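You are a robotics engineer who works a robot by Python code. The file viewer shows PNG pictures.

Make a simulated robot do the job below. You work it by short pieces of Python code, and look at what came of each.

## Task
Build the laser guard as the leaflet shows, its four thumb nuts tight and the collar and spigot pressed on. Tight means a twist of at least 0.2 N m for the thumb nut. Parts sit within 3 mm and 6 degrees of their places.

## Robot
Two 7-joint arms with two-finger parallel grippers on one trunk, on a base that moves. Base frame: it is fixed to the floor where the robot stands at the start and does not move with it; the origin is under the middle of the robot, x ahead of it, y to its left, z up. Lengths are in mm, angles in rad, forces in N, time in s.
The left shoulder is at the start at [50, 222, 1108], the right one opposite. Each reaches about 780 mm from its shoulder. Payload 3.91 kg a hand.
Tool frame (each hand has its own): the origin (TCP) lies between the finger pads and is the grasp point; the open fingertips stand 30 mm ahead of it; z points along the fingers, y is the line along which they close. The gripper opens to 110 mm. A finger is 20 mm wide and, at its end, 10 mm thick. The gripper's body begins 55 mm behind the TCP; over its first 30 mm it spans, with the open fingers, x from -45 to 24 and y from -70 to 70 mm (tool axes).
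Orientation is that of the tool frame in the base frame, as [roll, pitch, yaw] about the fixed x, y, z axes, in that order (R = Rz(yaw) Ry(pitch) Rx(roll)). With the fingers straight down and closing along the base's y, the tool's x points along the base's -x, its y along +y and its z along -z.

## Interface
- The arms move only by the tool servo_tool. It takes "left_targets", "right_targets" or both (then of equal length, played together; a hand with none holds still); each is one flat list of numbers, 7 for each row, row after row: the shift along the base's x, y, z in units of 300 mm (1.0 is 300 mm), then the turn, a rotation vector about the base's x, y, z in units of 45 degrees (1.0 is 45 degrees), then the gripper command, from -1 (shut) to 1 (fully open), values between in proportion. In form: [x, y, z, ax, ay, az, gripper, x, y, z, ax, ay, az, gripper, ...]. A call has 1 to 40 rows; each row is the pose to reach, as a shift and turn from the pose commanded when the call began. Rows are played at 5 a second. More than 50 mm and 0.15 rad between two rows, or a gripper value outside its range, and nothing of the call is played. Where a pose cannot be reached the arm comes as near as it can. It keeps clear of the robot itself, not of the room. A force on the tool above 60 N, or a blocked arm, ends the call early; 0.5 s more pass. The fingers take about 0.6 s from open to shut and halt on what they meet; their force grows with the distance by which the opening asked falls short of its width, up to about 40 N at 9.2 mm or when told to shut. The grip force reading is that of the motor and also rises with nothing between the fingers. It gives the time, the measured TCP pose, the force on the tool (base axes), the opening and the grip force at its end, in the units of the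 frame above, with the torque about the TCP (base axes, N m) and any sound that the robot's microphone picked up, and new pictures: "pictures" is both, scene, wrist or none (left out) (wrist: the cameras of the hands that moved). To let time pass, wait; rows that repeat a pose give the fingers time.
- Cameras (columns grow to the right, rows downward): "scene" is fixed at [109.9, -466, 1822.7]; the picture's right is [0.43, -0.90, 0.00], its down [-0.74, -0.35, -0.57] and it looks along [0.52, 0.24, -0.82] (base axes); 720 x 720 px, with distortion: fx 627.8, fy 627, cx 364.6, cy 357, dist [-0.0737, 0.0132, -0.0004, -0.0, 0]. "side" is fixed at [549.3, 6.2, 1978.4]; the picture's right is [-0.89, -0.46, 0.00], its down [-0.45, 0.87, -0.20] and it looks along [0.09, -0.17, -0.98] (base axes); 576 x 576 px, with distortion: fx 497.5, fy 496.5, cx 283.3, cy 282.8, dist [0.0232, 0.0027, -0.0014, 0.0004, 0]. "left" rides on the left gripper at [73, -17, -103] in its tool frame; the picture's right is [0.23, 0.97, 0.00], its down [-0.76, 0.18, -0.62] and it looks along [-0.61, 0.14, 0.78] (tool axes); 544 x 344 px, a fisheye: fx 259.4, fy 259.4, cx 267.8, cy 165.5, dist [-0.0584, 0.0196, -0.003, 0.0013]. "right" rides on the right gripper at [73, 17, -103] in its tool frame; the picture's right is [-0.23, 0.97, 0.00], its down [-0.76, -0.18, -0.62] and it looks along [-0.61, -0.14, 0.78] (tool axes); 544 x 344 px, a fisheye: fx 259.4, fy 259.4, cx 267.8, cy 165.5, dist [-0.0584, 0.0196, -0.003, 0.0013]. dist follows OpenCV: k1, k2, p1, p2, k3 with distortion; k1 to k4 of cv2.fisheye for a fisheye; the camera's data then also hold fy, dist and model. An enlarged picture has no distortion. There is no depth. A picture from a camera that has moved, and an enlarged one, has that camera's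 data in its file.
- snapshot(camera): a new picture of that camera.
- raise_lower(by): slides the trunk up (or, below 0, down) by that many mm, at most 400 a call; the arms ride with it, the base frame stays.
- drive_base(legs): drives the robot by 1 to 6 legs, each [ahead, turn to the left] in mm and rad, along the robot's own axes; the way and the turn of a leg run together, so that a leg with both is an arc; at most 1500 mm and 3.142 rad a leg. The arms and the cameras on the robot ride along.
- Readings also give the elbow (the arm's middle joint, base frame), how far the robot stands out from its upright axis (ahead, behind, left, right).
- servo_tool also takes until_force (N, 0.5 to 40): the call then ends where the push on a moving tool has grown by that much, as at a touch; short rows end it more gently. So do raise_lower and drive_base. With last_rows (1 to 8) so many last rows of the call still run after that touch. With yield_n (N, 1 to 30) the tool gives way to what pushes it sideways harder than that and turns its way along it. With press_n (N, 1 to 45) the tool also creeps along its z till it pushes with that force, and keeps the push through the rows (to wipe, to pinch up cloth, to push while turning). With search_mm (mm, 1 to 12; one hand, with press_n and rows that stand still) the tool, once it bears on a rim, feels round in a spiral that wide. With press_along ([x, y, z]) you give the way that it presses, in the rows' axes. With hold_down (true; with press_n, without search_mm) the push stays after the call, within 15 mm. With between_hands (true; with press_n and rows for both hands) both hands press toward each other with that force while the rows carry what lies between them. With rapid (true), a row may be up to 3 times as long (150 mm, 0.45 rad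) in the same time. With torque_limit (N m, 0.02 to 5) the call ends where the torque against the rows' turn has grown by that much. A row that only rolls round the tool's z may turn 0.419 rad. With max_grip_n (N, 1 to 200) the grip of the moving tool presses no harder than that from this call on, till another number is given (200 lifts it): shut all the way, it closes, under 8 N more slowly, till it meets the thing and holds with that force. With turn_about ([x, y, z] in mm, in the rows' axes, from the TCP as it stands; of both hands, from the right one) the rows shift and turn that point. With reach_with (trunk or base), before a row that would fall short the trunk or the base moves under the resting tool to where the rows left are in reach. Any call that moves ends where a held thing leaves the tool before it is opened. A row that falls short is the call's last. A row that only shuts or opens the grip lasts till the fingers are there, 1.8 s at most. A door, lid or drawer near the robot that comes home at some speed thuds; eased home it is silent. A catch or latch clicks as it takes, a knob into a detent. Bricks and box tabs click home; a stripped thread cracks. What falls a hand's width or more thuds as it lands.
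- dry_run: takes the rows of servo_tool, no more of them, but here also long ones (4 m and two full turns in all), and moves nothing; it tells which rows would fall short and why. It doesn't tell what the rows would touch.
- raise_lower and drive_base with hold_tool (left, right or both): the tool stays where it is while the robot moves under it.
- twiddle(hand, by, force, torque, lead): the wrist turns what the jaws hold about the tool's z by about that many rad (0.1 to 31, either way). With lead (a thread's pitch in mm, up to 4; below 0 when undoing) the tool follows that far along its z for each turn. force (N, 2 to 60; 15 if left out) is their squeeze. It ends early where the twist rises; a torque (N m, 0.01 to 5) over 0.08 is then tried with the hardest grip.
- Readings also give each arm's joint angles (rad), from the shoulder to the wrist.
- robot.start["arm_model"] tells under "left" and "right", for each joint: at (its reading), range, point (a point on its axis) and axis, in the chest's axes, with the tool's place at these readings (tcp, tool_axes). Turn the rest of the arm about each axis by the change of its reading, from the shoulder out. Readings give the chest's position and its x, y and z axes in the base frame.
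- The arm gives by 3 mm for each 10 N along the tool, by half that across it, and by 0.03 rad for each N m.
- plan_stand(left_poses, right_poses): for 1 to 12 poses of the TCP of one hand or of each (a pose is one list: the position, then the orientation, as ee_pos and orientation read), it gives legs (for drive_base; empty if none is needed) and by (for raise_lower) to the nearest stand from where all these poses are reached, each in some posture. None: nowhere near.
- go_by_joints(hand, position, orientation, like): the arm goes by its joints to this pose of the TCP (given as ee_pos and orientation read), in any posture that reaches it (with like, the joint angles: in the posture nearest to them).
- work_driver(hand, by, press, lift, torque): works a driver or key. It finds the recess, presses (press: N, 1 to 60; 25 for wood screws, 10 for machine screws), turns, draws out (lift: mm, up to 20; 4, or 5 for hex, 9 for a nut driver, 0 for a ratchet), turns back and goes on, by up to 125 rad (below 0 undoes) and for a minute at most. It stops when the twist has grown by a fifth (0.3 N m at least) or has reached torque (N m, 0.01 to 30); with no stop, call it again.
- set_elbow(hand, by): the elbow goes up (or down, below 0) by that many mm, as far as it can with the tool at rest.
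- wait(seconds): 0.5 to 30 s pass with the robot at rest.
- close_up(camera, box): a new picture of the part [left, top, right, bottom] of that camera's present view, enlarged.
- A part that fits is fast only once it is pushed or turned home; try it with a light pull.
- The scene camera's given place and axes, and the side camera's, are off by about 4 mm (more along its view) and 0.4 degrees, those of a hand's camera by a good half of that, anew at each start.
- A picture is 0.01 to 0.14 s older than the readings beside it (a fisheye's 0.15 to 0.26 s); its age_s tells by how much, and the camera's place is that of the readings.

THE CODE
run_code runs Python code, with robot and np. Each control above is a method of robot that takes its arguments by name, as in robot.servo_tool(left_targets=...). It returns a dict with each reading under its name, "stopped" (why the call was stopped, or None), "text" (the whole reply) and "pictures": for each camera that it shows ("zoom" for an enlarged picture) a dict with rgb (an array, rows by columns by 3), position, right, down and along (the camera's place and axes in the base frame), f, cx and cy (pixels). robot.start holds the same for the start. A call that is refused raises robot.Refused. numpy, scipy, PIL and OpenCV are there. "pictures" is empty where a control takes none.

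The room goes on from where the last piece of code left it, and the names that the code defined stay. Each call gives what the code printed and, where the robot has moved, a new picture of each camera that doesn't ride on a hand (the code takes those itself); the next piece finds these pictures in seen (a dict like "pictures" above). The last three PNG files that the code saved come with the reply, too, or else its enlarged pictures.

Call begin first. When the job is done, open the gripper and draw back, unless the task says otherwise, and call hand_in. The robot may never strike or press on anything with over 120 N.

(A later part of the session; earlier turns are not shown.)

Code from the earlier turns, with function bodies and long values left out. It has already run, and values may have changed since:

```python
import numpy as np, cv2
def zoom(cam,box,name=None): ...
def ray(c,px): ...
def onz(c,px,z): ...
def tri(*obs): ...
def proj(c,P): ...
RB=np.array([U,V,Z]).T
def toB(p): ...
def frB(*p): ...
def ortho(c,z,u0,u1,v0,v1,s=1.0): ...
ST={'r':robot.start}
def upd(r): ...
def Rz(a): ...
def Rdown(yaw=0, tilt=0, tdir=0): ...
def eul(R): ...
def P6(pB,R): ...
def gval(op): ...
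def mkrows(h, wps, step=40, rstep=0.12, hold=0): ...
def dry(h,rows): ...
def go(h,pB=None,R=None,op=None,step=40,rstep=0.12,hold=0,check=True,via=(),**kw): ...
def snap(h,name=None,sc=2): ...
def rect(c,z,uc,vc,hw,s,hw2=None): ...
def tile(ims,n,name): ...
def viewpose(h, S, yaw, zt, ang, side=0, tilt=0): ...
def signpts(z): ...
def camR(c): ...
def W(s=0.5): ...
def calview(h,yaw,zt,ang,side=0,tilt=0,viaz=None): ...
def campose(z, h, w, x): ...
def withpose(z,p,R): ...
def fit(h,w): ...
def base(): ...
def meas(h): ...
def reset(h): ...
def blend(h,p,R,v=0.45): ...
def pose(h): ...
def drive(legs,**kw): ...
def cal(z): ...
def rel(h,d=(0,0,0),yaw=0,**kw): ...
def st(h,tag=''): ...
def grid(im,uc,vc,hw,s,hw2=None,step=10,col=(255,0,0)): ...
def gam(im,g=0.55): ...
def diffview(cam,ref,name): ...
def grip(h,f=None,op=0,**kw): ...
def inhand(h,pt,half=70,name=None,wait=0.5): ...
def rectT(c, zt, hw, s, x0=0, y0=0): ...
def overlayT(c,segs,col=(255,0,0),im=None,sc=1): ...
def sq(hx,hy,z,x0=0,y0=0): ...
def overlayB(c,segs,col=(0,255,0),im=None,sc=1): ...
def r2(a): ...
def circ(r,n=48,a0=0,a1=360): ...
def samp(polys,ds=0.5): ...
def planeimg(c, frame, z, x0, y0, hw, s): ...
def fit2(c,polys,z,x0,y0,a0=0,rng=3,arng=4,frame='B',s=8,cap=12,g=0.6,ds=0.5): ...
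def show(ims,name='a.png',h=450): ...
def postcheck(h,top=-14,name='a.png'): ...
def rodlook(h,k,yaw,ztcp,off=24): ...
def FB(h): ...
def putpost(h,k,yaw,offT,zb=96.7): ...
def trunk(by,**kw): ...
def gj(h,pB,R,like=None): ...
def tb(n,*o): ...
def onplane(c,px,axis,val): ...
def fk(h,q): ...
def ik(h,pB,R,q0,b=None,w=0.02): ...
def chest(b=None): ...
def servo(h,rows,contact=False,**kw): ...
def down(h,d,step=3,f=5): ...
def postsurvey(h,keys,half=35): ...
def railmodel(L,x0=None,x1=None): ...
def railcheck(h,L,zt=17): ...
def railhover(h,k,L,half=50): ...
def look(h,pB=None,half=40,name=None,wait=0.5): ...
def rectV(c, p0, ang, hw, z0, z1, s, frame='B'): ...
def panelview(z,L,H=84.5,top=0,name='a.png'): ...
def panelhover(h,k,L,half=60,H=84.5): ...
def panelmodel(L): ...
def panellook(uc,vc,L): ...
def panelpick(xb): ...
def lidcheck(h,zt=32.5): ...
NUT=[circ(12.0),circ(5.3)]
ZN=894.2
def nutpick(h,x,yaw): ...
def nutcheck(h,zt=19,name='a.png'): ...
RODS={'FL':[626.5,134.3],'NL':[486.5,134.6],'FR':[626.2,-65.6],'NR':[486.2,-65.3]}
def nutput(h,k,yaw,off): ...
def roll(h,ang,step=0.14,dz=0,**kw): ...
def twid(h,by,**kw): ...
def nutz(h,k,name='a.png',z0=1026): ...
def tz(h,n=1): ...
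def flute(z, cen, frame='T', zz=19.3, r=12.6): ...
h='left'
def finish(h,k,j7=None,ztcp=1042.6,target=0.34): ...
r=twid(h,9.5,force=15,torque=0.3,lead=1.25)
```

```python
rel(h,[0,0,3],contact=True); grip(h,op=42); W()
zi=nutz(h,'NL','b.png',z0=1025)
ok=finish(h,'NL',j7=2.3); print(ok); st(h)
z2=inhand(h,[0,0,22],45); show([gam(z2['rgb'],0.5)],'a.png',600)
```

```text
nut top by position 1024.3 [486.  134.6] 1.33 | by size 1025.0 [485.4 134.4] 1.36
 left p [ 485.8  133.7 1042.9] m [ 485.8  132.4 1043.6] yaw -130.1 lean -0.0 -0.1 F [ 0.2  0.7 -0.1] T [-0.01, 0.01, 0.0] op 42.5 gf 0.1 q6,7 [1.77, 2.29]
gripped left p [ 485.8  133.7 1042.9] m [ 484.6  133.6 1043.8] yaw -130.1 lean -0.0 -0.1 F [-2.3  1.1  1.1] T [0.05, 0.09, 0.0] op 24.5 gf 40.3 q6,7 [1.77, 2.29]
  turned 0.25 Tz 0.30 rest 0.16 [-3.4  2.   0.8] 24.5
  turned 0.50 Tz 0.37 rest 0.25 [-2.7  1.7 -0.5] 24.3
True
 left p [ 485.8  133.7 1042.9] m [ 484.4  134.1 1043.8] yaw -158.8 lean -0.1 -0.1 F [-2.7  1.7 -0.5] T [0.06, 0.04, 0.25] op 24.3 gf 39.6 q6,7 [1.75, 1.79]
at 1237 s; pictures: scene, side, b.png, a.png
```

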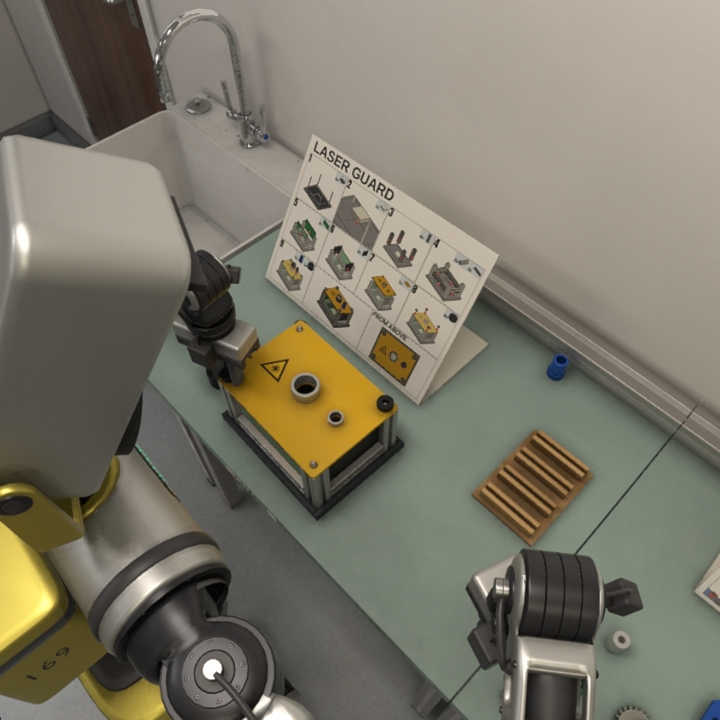

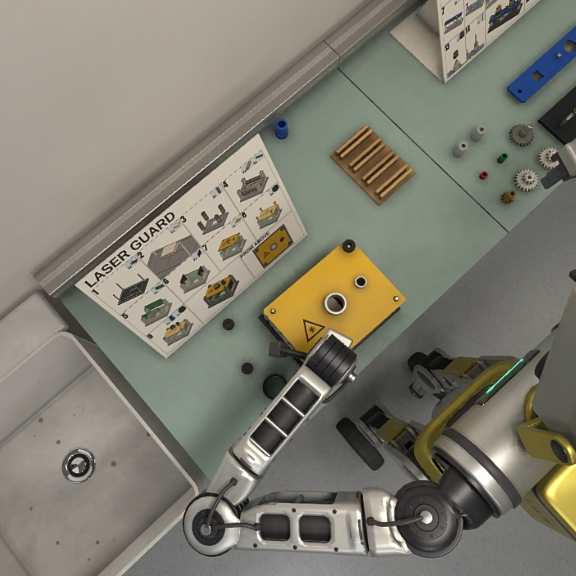

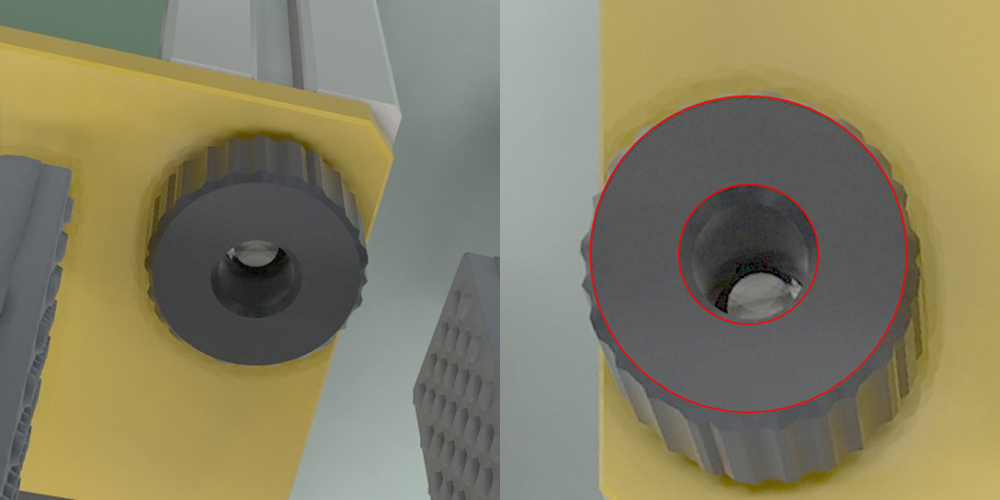

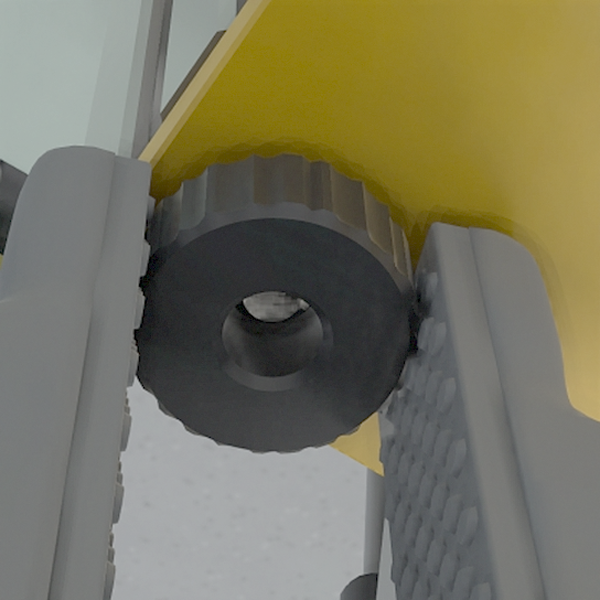

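```python
grip(h,op=40); W()
go(h,RODS['NL']+[1090],None,step=12)
go(h,[640,240,1090],Rdown(212),step=35)
go(h,[681.9,217.7,1020],Rdown(212),step=20,until_force=5); st(h)
zf=look(h,None,name='b.png')
z=look(h,[681.9,217.7,ZN],25,wait=0)
x,s_,v=fit2(z,NUT,ZN,681.9,217.7,arng=0,rng=4,s=14,g=0.4); print(x,s_)
show([gam(z['rgb'],0.5),v],'a.png',500)
```

```text
left p [ 682.   217.3 1020.4] m [ 682.1  216.7 1021.2] yaw -148.1 lean 0.1 -0.0 F [-0.   0.6 -0.2] T [-0.04, -0.01, 0.01] op 40.5 gf 0.1 q6,7 [1.66, 1.26]
[682.5 219.3   0. ] 1.5784290667965433
at 1245 s; pictures: scene, side, b.png, a.png
```

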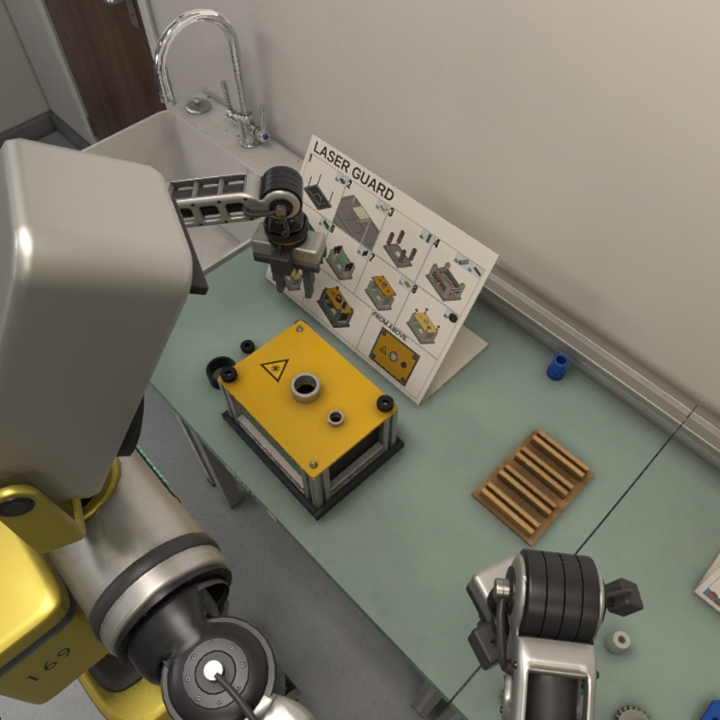

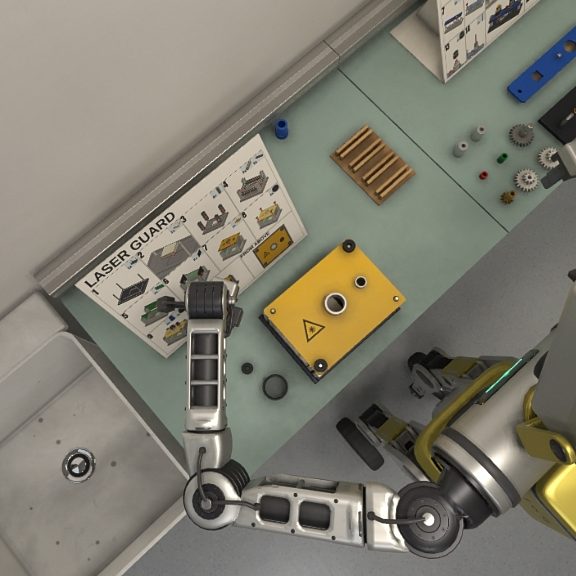

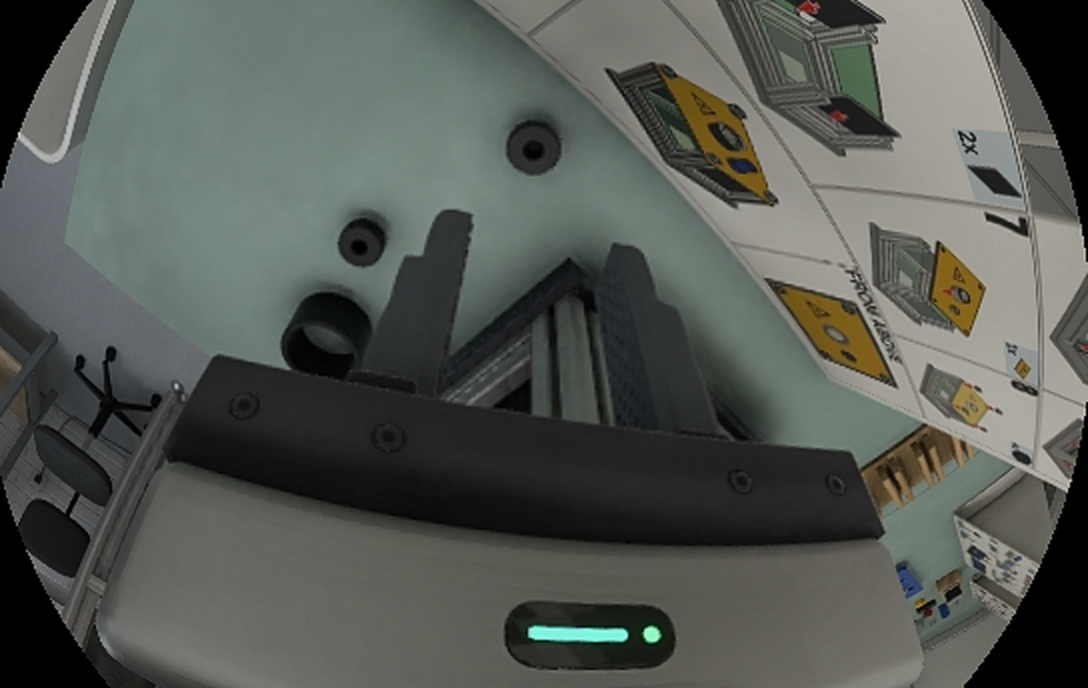

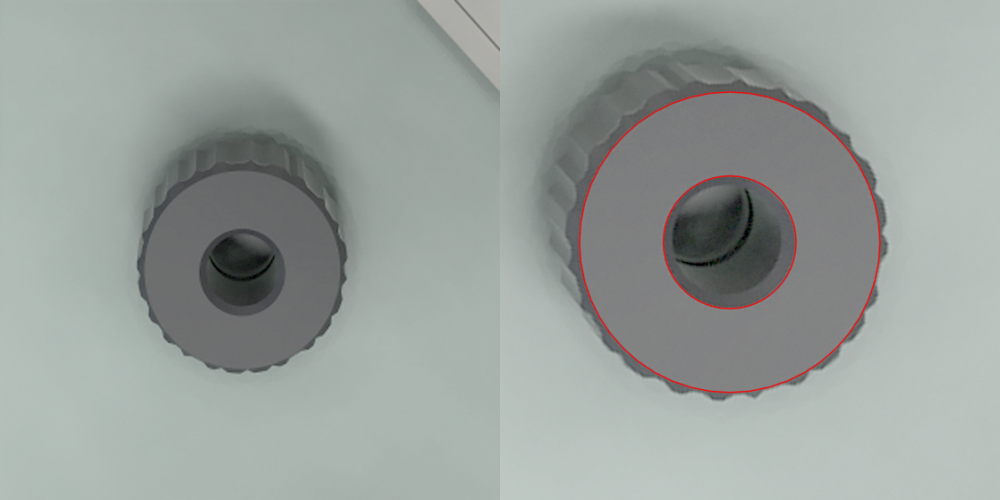

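```python
r=go(h,[682.3,218.6,950],Rdown(212),step=5,until_force=4); st(h); assert not r['stopped']
z=look(h,[682.3,218.6,ZN],35)
x,s_,v=fit2(z,NUT,ZN,682.3,218.6,arng=0,rng=4,s=14,g=0.4); print(x,s_)
assert np.linalg.norm(x[:2]-[682.3,218.6])<2.5
nutpick(h,x[:2],212); st(h)
off=nutcheck(h); print(off)
```

```text
left p [682.1 218.4 950.5] m [681.7 218.  951.8] yaw -148.0 lean 0.0 0.1 F [-0.2 -0.2  0. ] T [-0.01, -0.0, -0.03] op 40.5 gf 0.1 q6,7 [1.52, 1.24]
[682.6 219.    0. ] 1.285256621232801
 left p [682.8 218.9 913.2] m [683.3 218.6 913.2] yaw -148.0 lean 0.0 0.0 F [-0.1 -0.   0.2] T [-0.02, 0.05, 0.04] op 40.5 gf 0.0 q6,7 [1.45, 1.22]
grip left p [682.8 218.9 913.2] m [683.3 218.5 913.2] yaw -148.0 lean 0.0 0.0 F [-0.6 -0.4 -0.3] T [-0.05, -0.01, 0.03] op 24.5 gf 21.9 q6,7 [1.45, 1.21]
 left p [ 683.1  218.7 1083.4] m [ 683.5  218.4 1083.6] yaw -148.1 lean -0.1 -0.0 F [ 0.4  0.4 -0.4] T [-0.04, -0.01, -0.01] op 24.5 gf 22.0 q6,7 [1.8, 1.26]
    17.5 [ 0.9 -0.5] 0.93
    19 [ 0.1 -0.3] 1.22
    20.5 [-0.8 -0.1] 1.21
[ 0.1 -0.3]
at 1256 s; pictures: scene, side, a.png
```

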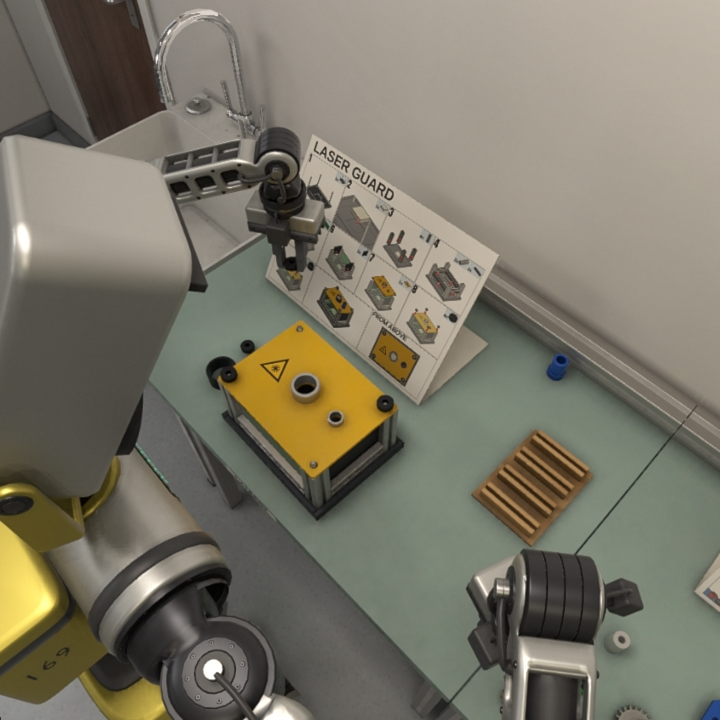

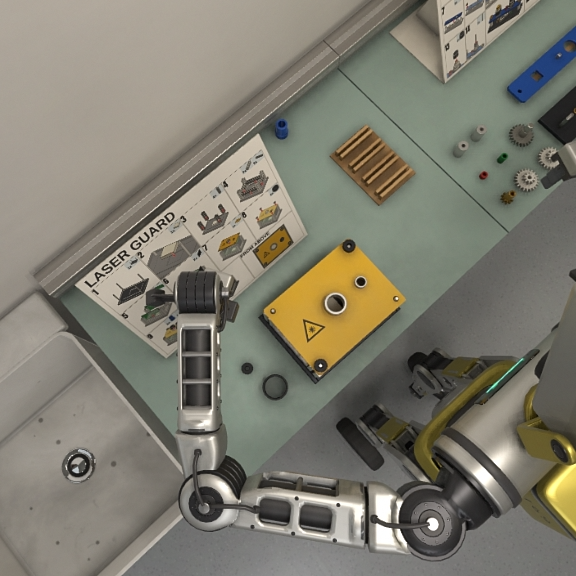

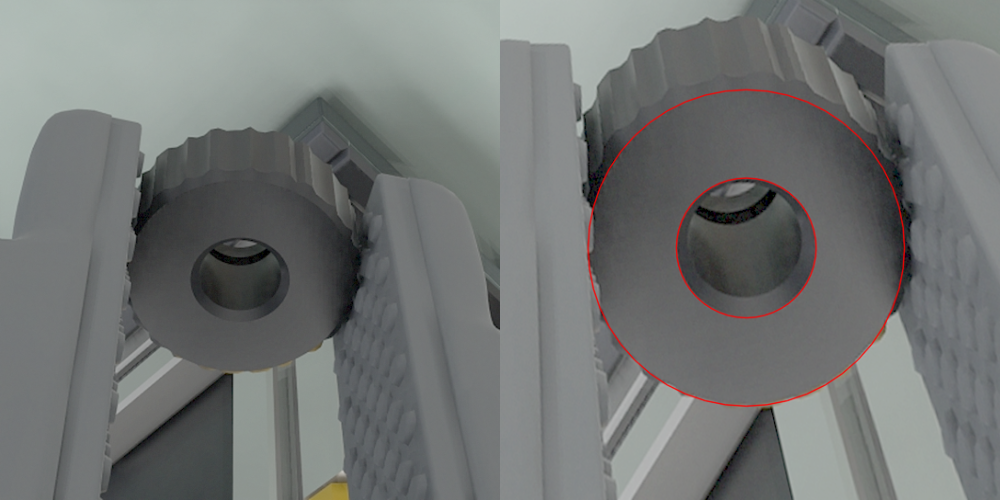

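```python
go(h,[490,-50,1090],Rdown(210),step=35); st(h)
xr=nutput(h,'NR',210,[-0.2,0])
```

```text
left p [ 489.4  -49.7 1090.3] m [ 488.6  -49.4 1090.6] yaw -149.8 lean -0.0 0.0 F [ 0.5 -0.8  0.1] T [-0.01, 0.02, -0.02] op 24.5 gf 22.4 q6,7 [1.75, 2.34]
rod NR [486.3 -64.4] score 1.92 was [486.2, -65.3]
 left p [ 486.5  -64.5 1056.1] m [ 486.8  -65.4 1056.6] yaw -150.0 lean -0.0 0.0 F [ 0.1 -0.5  0.5] T [0.04, 0.01, 0.01] op 24.5 gf 21.9 q6,7 [1.69, 2.33]
  !! stopped in row 13 (left hand): the force on the tool changed by as much as was asked; the commanded  of 20 rows []
down left p [ 486.7  -64.4 1050.5] m [ 486.9  -64.3 1051.1] yaw -150.1 lean -0.1 0.0 F [-1.2  1.8 -0.8] T [0.03, 0.06, -0.01] op 24.4 gf 22.1 q6,7 [1.68, 2.33]
 left p [ 486.8  -64.4 1050.4] m [ 486.9  -64.3 1051.1] yaw -150.1 lean -0.1 0.0 F [-1.2  1.8 -0.8] T [0.03, 0.06, -0.01] op 24.4 gf 22.1 q6,7 [1.68, 2.33]
at 1265 s; pictures: scene, side, a.png
```

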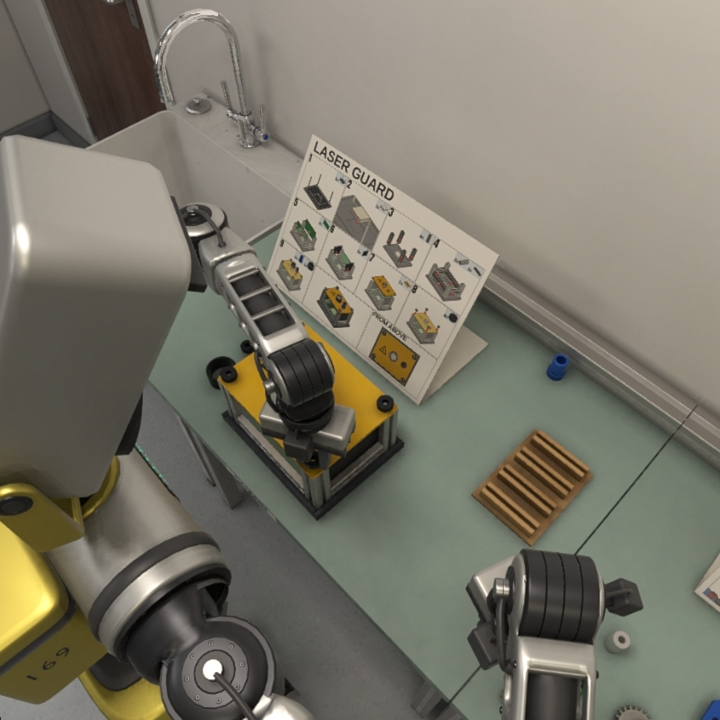

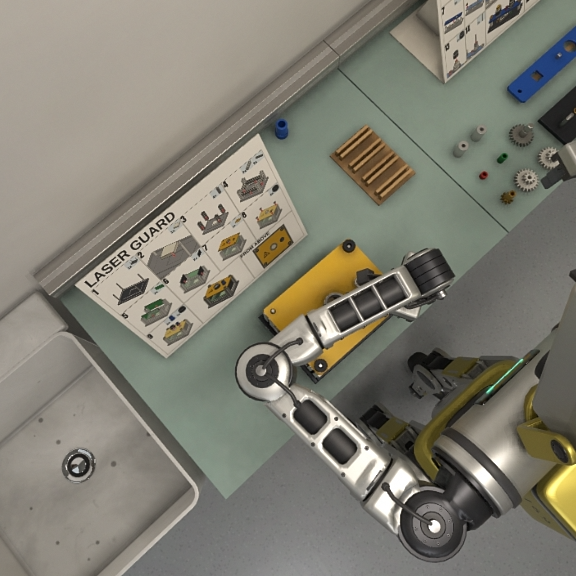

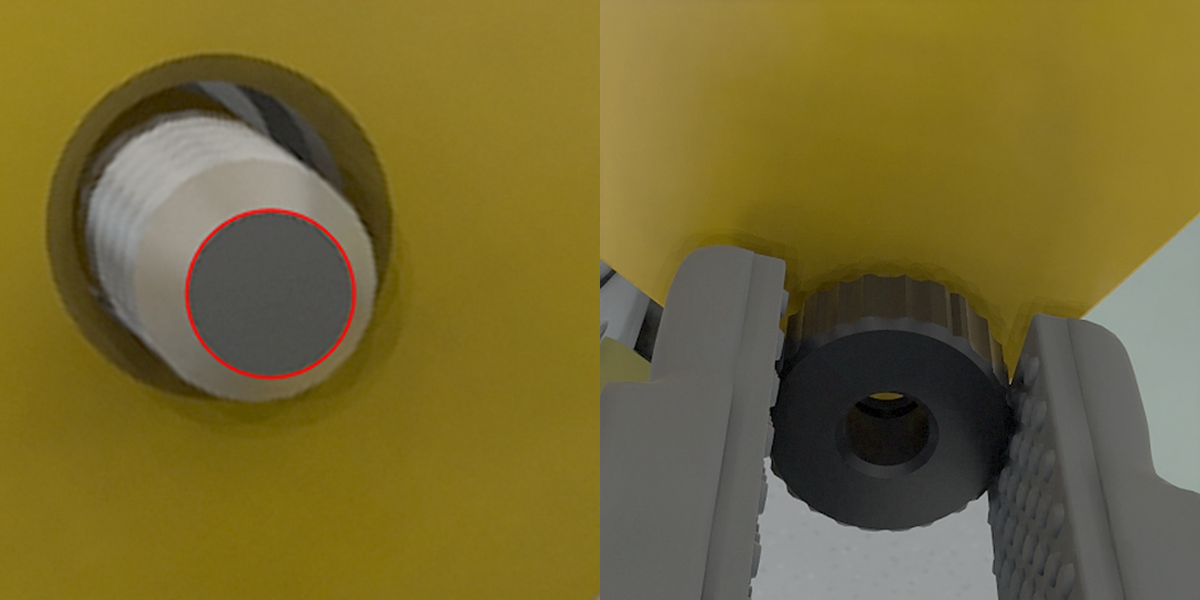

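```python
for i in range(2):
    r=roll(h,2.35,press_n=5,torque_limit=0.15); W(); st(h,'roll%d'%i)
    if r['stopped']: break
z2=inhand(h,[5,0,28],50,wait=0); show([gam(z2['rgb'],0.6)],'a.png',600)
r=rel(h,[0,0,5],step=0.5,contact=True,until_force=8); W(); st(h,'pull'); print(r['stopped'])
```

```text
roll0 left p [ 486.   -68.4 1050.1] m [ 486.   -68.4 1050.1] yaw 75.0 lean -0.2 -0.5 F [-4.4 -3.6  4.4] T [-0.06, 0.15, 0.04] op 24.4 gf 22.2 q6,7 [1.62, -0.02]
roll1 left p [ 484.9  -64.7 1049.7] m [ 485.   -64.6 1049.6] yaw -59.5 lean -0.4 0.3 F [-6.7  2.6  2.7] T [0.13, 0.14, 0.05] op 24.4 gf 22.7 q6,7 [1.6, -2.37]
  !! stopped in row 10 (left hand): the force on the tool changed by as much as was asked; the commanded  of 10 rows []
pull left p [ 485.   -64.7 1049.7] m [ 485.   -64.7 1049.7] yaw -59.7 lean -0.7 0.3 F [-5.6  2.7 -4.1] T [0.12, 0.11, -0.04] op 24.4 gf 22.2 q6,7 [1.6, -2.37]
stopped in row 10 (left hand): the force on the tool changed by as much as was asked; the commanded pose now lies on the row's line, as far along as the tool got
at 1277 s; pictures: scene, side, a.png
```

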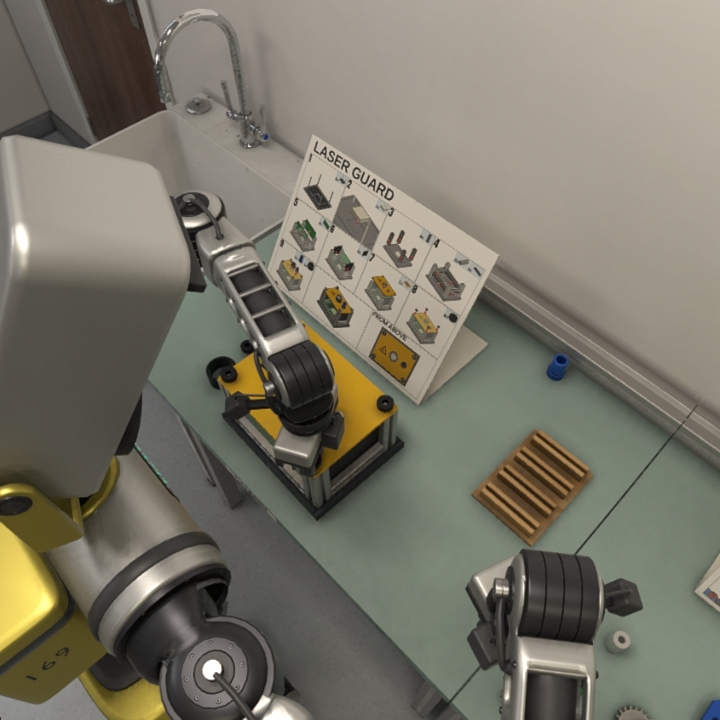

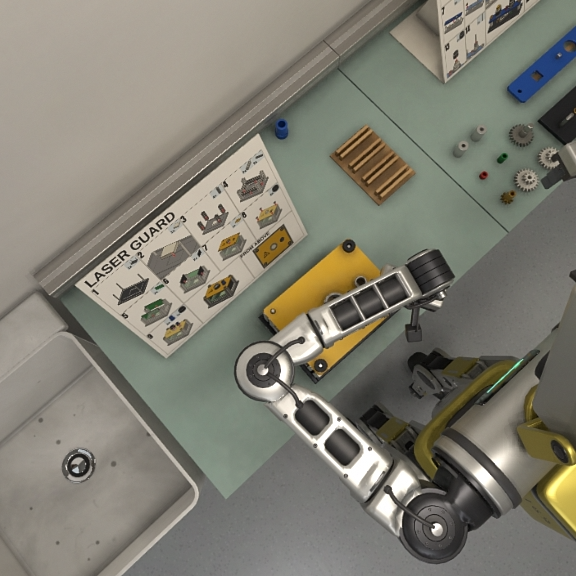

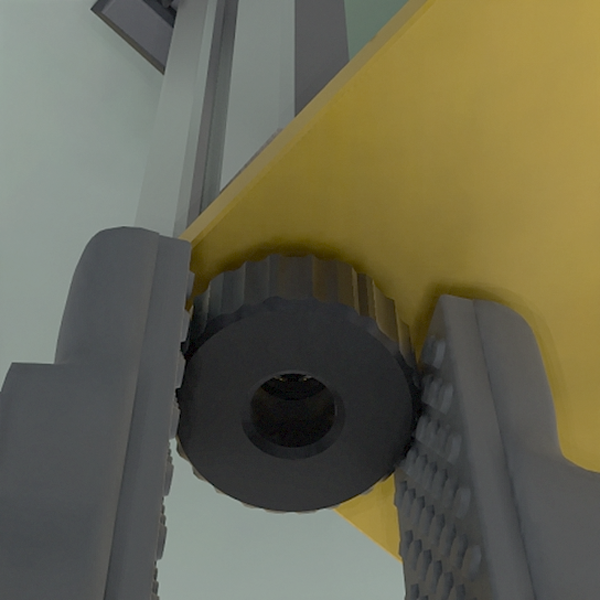

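```python
rel(h,[-0.9,0.4,-1.3],contact=True); W(); st(h)
RODS['NR']=[485.9,-64.9]
r=twid(h,6.3,force=15,torque=0.3,lead=1.25)
zi=nutz(h,'NR','b.png',z0=1028)
r=go(h,RODS['NR']+[1045.5],Rdown(-55),step=2,until_force=5); W(); st(h); assert not r['stopped']
r=twid(h,6.3,force=15,torque=0.3,lead=1.25)
zi=nutz(h,'NR',z0=1026)
```

```text
left p [ 484.1  -64.3 1048.4] m [ 485.   -64.7 1049.7] yaw -59.7 lean -0.7 0.3 F [-3.8  1.6 -1.4] T [0.14, 0.06, -0.01] op 24.4 gf 21.7 q6,7 [1.6, -2.37]
['fingers rolled: 6.301', 'strokes: 3']
 left p [ 484.6  -65.4 1052.6] m [ 484.6  -65.4 1052.6] yaw -60.8 lean -0.4 0.3 F [ 0.6  1.5 -1. ] T [0.01, 0.0, -0.03] op 38.9 gf 0.1 q6,7 [1.62, -2.39]
nut top by position 1025.7 [484.7 -65.3] 1.15 | by size 1027.0 [484.3 -64.8] 1.36
 left p [ 486.5  -65.1 1045.6] m [ 487.7  -65.3 1045.6] yaw -54.9 lean -0.1 -0.1 F [ 0.2 -0.1 -0.2] T [-0.04, -0.01, -0.04] op 38.9 gf 0.1 q6,7 [1.6, -2.29]
['fingers rolled: 6.301', 'strokes: 3']
 left p [ 485.8  -65.3 1049.6] m [ 485.8  -65.3 1049.6] yaw -56.0 lean -0.2 0.2 F [ 0.5 -0.4 -0.7] T [-0.0, -0.04, 0.02] op 38.7 gf 0.0 q6,7 [1.62, -2.3]
nut top by position 1025.5 [485.7 -65.4] 1.12 | by size 1027.0 [484.6 -64.5] 1.41
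at 1336 s; pictures: scene, side, b.png, a.png
```

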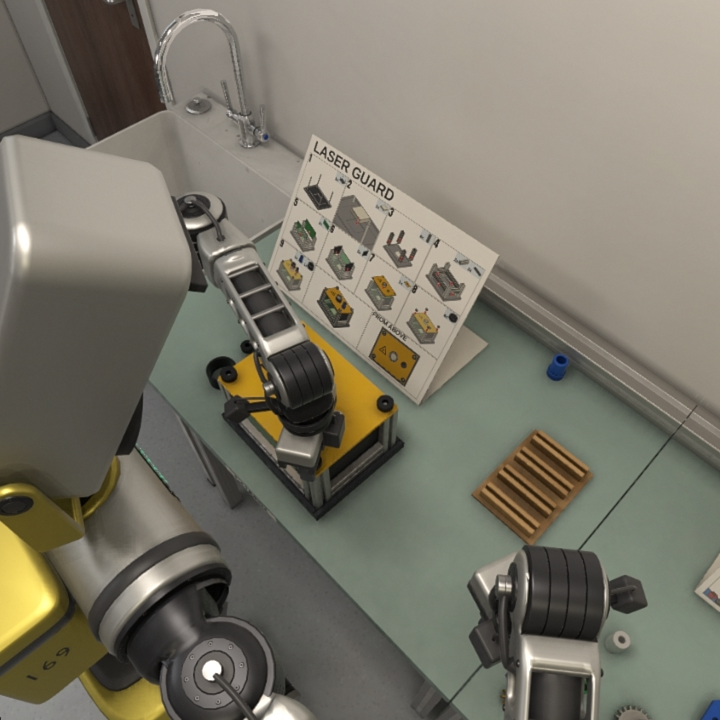

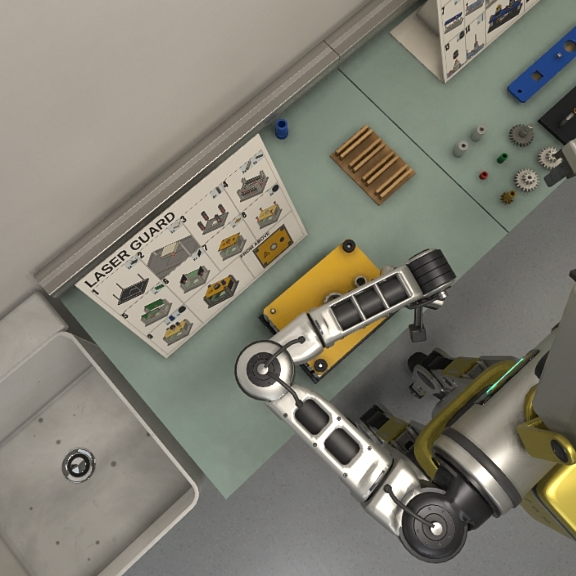

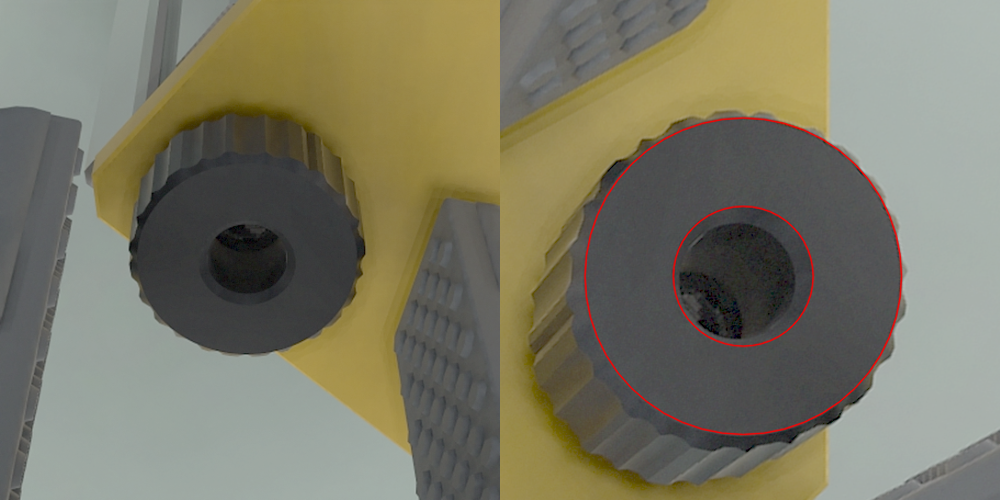

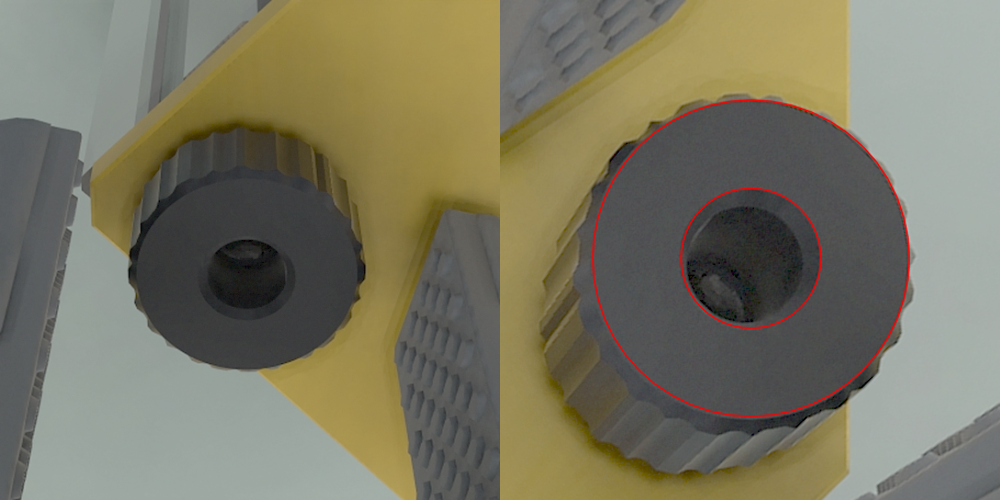

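```python
RODS['NR']=[485.6,-65.1]
r=go(h,RODS['NR']+[1043.8],Rdown(-55),step=2,until_force=5); W(); st(h); assert not r['stopped']
r=twid(h,6.3,force=15,torque=0.3,lead=1.25)
zi=nutz(h,'NR','b.png',z0=1025)
ok=finish(h,'NR',j7=2.3); print(ok); st(h)
z2=inhand(h,[0,0,22],45); show([gam(z2['rgb'],0.5)],'a.png',600)
```

```text
left p [ 485.7  -64.7 1043.9] m [ 485.9  -64.2 1043.9] yaw -55.0 lean 0.1 -0.0 F [-0.2 -0.5  0.6] T [0.01, 0.02, -0.01] op 38.7 gf 0.1 q6,7 [1.61, -2.28]
['fingers rolled: 6.301', 'strokes: 3']
 left p [ 486.1  -66.  1048.3] m [ 486.1  -66.  1048.3] yaw -56.4 lean 0.2 -0.3 F [0.  0.  0.1] T [0.03, 0.01, 0.03] op 38.7 gf 0.1 q6,7 [1.61, -2.3]
nut top by position 1024.4 [485.9 -65.2] 1.33 | by size 1025.0 [485.4 -64.8] 1.43
 left p [ 485.8  -65.3 1042.8] m [ 486.1  -65.7 1043.3] yaw -152.6 lean -0.3 -0.3 F [-0.4  0.2 -1.1] T [-0.01, -0.0, -0.02] op 38.7 gf 0.1 q6,7 [1.7, 2.29]
gripped left p [ 485.8  -65.3 1042.8] m [ 486.   -65.5 1043.3] yaw -152.6 lean -0.3 -0.3 F [0.5 0.4 0.7] T [0.03, 0.0, 0.02] op 24.5 gf 39.9 q6,7 [1.7, 2.29]
  turned 0.25 Tz 0.06 rest -0.03 [-1.8 -3.1 -0.7] 24.5
  turned 0.50 Tz 0.02 rest -0.01 [-0.5 -0.3 -0.3] 24.5
  turned 0.75 Tz 0.02 rest 0.02 [ 0.7  0.3 -1.9] 24.5
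  turned 1.00 Tz 0.05 rest 0.03 [-2.  -1.7  0.4] 24.5
  turned 1.25 Tz 0.09 rest -0.01 [-0.8 -2.1 -0.2] 24.5
  turned 1.50 Tz 0.11 rest 0.07 [-1.6 -1.5 -0.1] 24.5
  turned 1.75 Tz 0.15 rest 0.11 [-1.9 -2.5 -0.6] 24.5
  turned 2.00 Tz 0.24 rest 0.10 [-2.3 -2.8 -0.5] 24.5
  turned 2.25 Tz 0.27 rest 0.19 [-3.  -2.1 -0.4] 24.5
  turned 2.50 Tz 0.32 rest 0.13 [-2.9 -2.8 -0.1] 24.5
  turned 2.75 Tz 0.31 rest 0.17 [-1.   0.9 -0.8] 24.5
  turned 3.00 Tz 0.37 rest 0.21 [-2.4  1.7 -0.6] 24.5
True
 left p [ 485.8  -65.3 1042.8] m [ 486.9  -64.9 1042.1] yaw 35.6 lean 0.3 0.3 F [-2.4  1.7 -0.6] T [-0.06, 0.04, 0.21] op 24.5 gf 40.1 q6,7 [1.62, -0.7]
at 1400 s; pictures: scene, side, b.png, a.png
```

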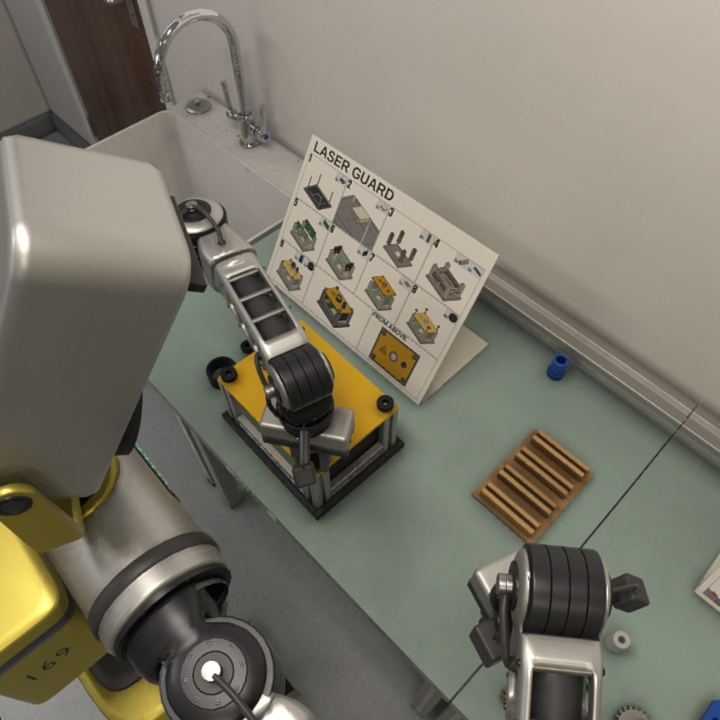

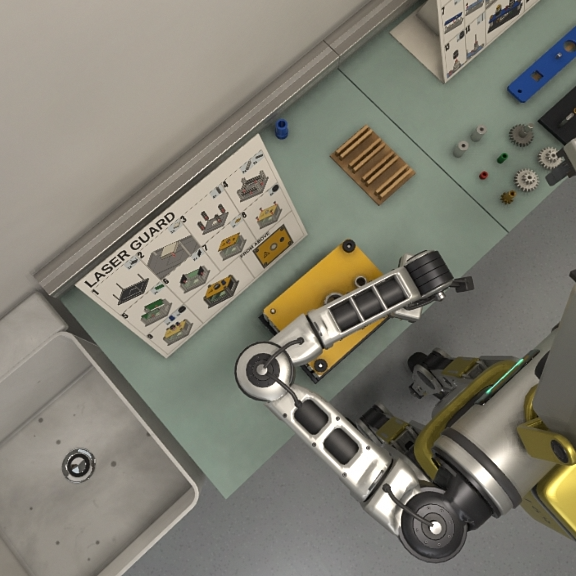

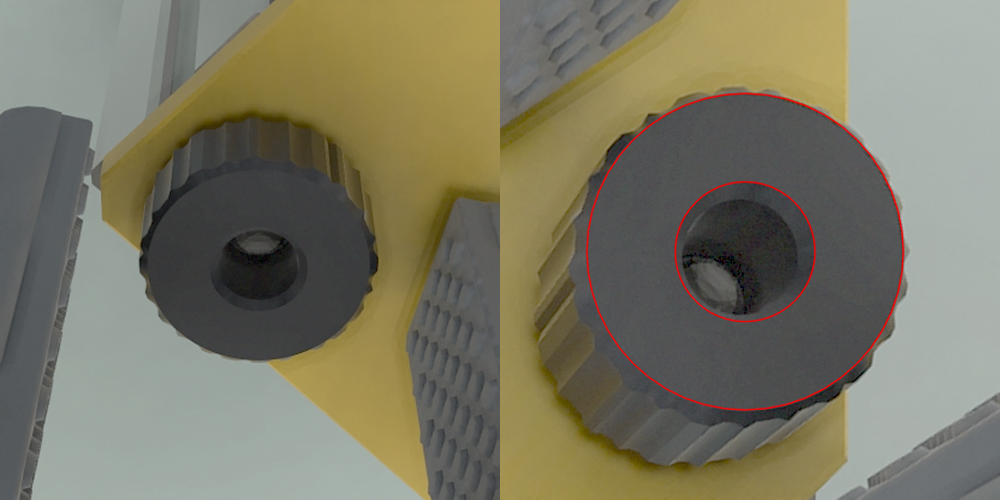

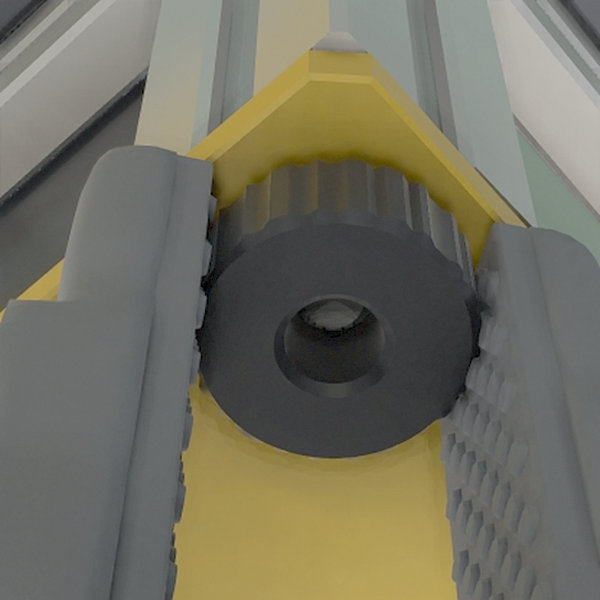

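```python
grip(h,op=40); W()
go(h,RODS['NR']+[1095],None,step=12)
go(h,[540,100,1095],Rdown(150),step=35)
go(h,[581.3,248.3,1095],Rdown(245),step=35)
r=go(h,[581.3,248.3,955],Rdown(245),step=6,until_force=4); st(h); assert not r['stopped']
zf=look(h,None,name='b.png')
z=look(h,[581.3,248.3,ZN],35,wait=0)
x,s_,v=fit2(z,NUT,ZN,581.3,248.3,arng=0,rng=4,s=14,g=0.4); print(x,s_)
show([gam(z['rgb'],0.5),v],'a.png',500)
```

```text
left p [581.9 248.9 955.3] m [582.7 249.8 955.8] yaw -114.9 lean -0.0 0.0 F [ 0.1 -0.7 -0.7] T [-0.0, 0.01, 0.01] op 40.5 gf 0.1 q6,7 [1.36, 1.97]
[582.4 249.1   0. ] 1.0579106166728787
at 1416 s; pictures: scene, side, b.png, a.png
```

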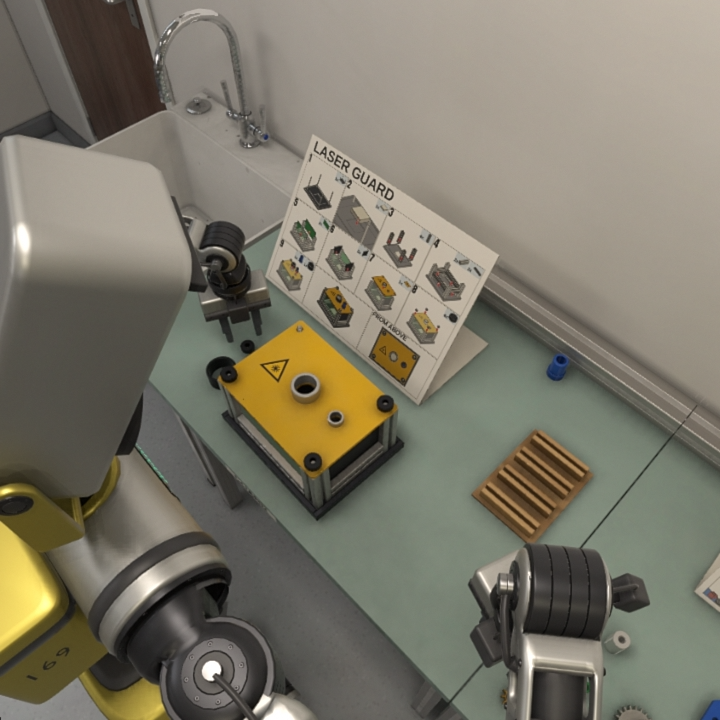

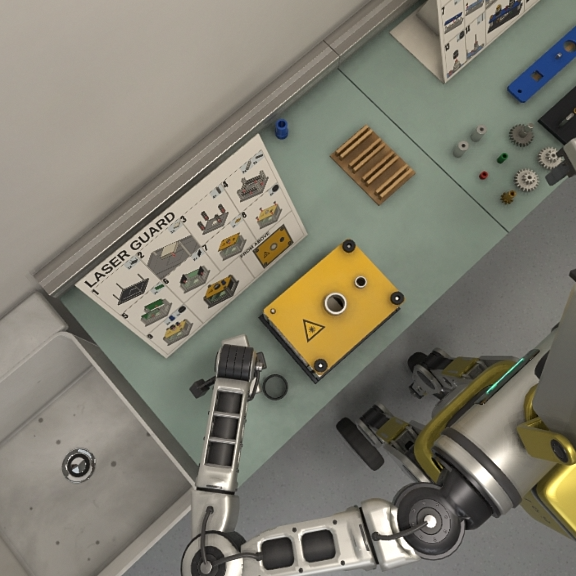

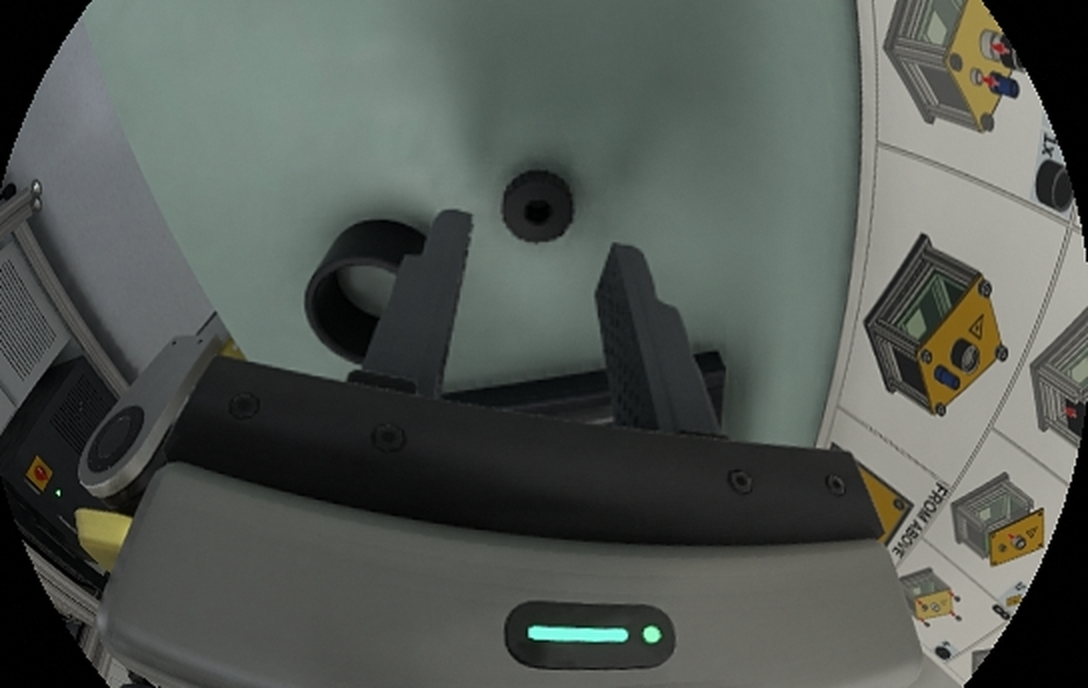

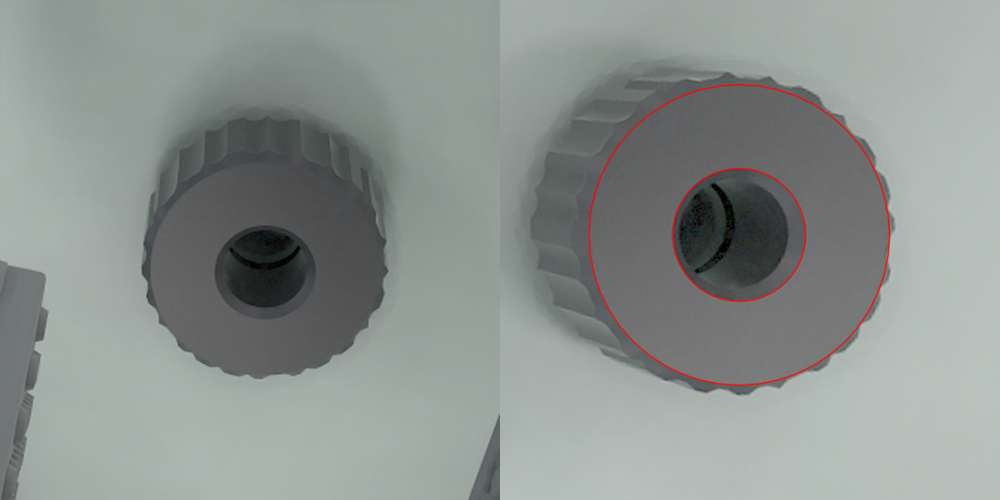

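```python
nutpick(h,x[:2],245); st(h)
off=nutcheck(h,name='b.png'); print(off)
assert np.linalg.norm(off)<1.8
go(h,[620,160,1090],Rdown(250),step=35); st(h)
xr=nutput(h,'FL',250,[off[0]-0.3,0])
```

```text
left p [582.6 248.9 913.3] m [583.  248.5 913.5] yaw -115.0 lean -0.1 0.0 F [ 0.2 -0.7  1.3] T [-0.04, -0.01, 0.0] op 40.5 gf 0.1 q6,7 [1.27, 1.97]
grip left p [582.6 248.9 913.3] m [583.  248.5 913.3] yaw -115.0 lean -0.1 0.0 F [0.3 0.4 0.2] T [0.01, 0.01, 0.01] op 24.7 gf 24.1 q6,7 [1.27, 1.97]
 left p [ 582.2  248.2 1083.3] m [ 581.7  247.6 1083.5] yaw -115.1 lean -0.0 0.0 F [ 0.4  0.1 -0.5] T [0.01, -0.01, -0.02] op 24.7 gf 23.8 q6,7 [1.67, 1.97]
    17.5 [ 0.8 -0.4] 1.38
    19 [-0.  -0.1] 1.36
    20.5 [-1.2 -0. ] 0.86
[-0.  -0.1]
 left p [ 620.1  159.9 1089.9] m [ 620.3  159.7 1089.7] yaw -110.0 lean -0.0 -0.0 F [ 0.2  0.3 -0.9] T [0.03, -0.02, 0.0] op 24.7 gf 23.8 q6,7 [1.67, 2.24]
rod FL [624.9 135. ] score 1.91 was [626.5, 134.3]
 left p [ 625.   135.3 1056.2] m [ 625.   134.9 1056.9] yaw -110.0 lean -0.0 -0.0 F [ 0.2  0.7 -0.7] T [0.0, -0.01, -0.01] op 24.7 gf 23.8 q6,7 [1.61, 2.28]
  !! stopped in row 15 (left hand): the force on the tool changed by as much as was asked; the commanded  of 20 rows []
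down left p [ 625.8  133.1 1049.9] m [ 625.1  135.3 1050.6] yaw -110.1 lean -0.1 0.0 F [ 1.  -0.9 -0.1] T [-0.03, -0.06, -0.04] op 24.7 gf 23.6 q6,7 [1.6, 2.28]
 left p [ 625.2  133.8 1049.1] m [ 625.1  135.3 1050.6] yaw -110.0 lean -0.0 -0.1 F [ 1.  -0.9 -0.1] T [-0.03, -0.06, -0.04] op 24.7 gf 23.6 q6,7 [1.6, 2.28]
at 1432 s; pictures: scene, side, b.png, a.png
```

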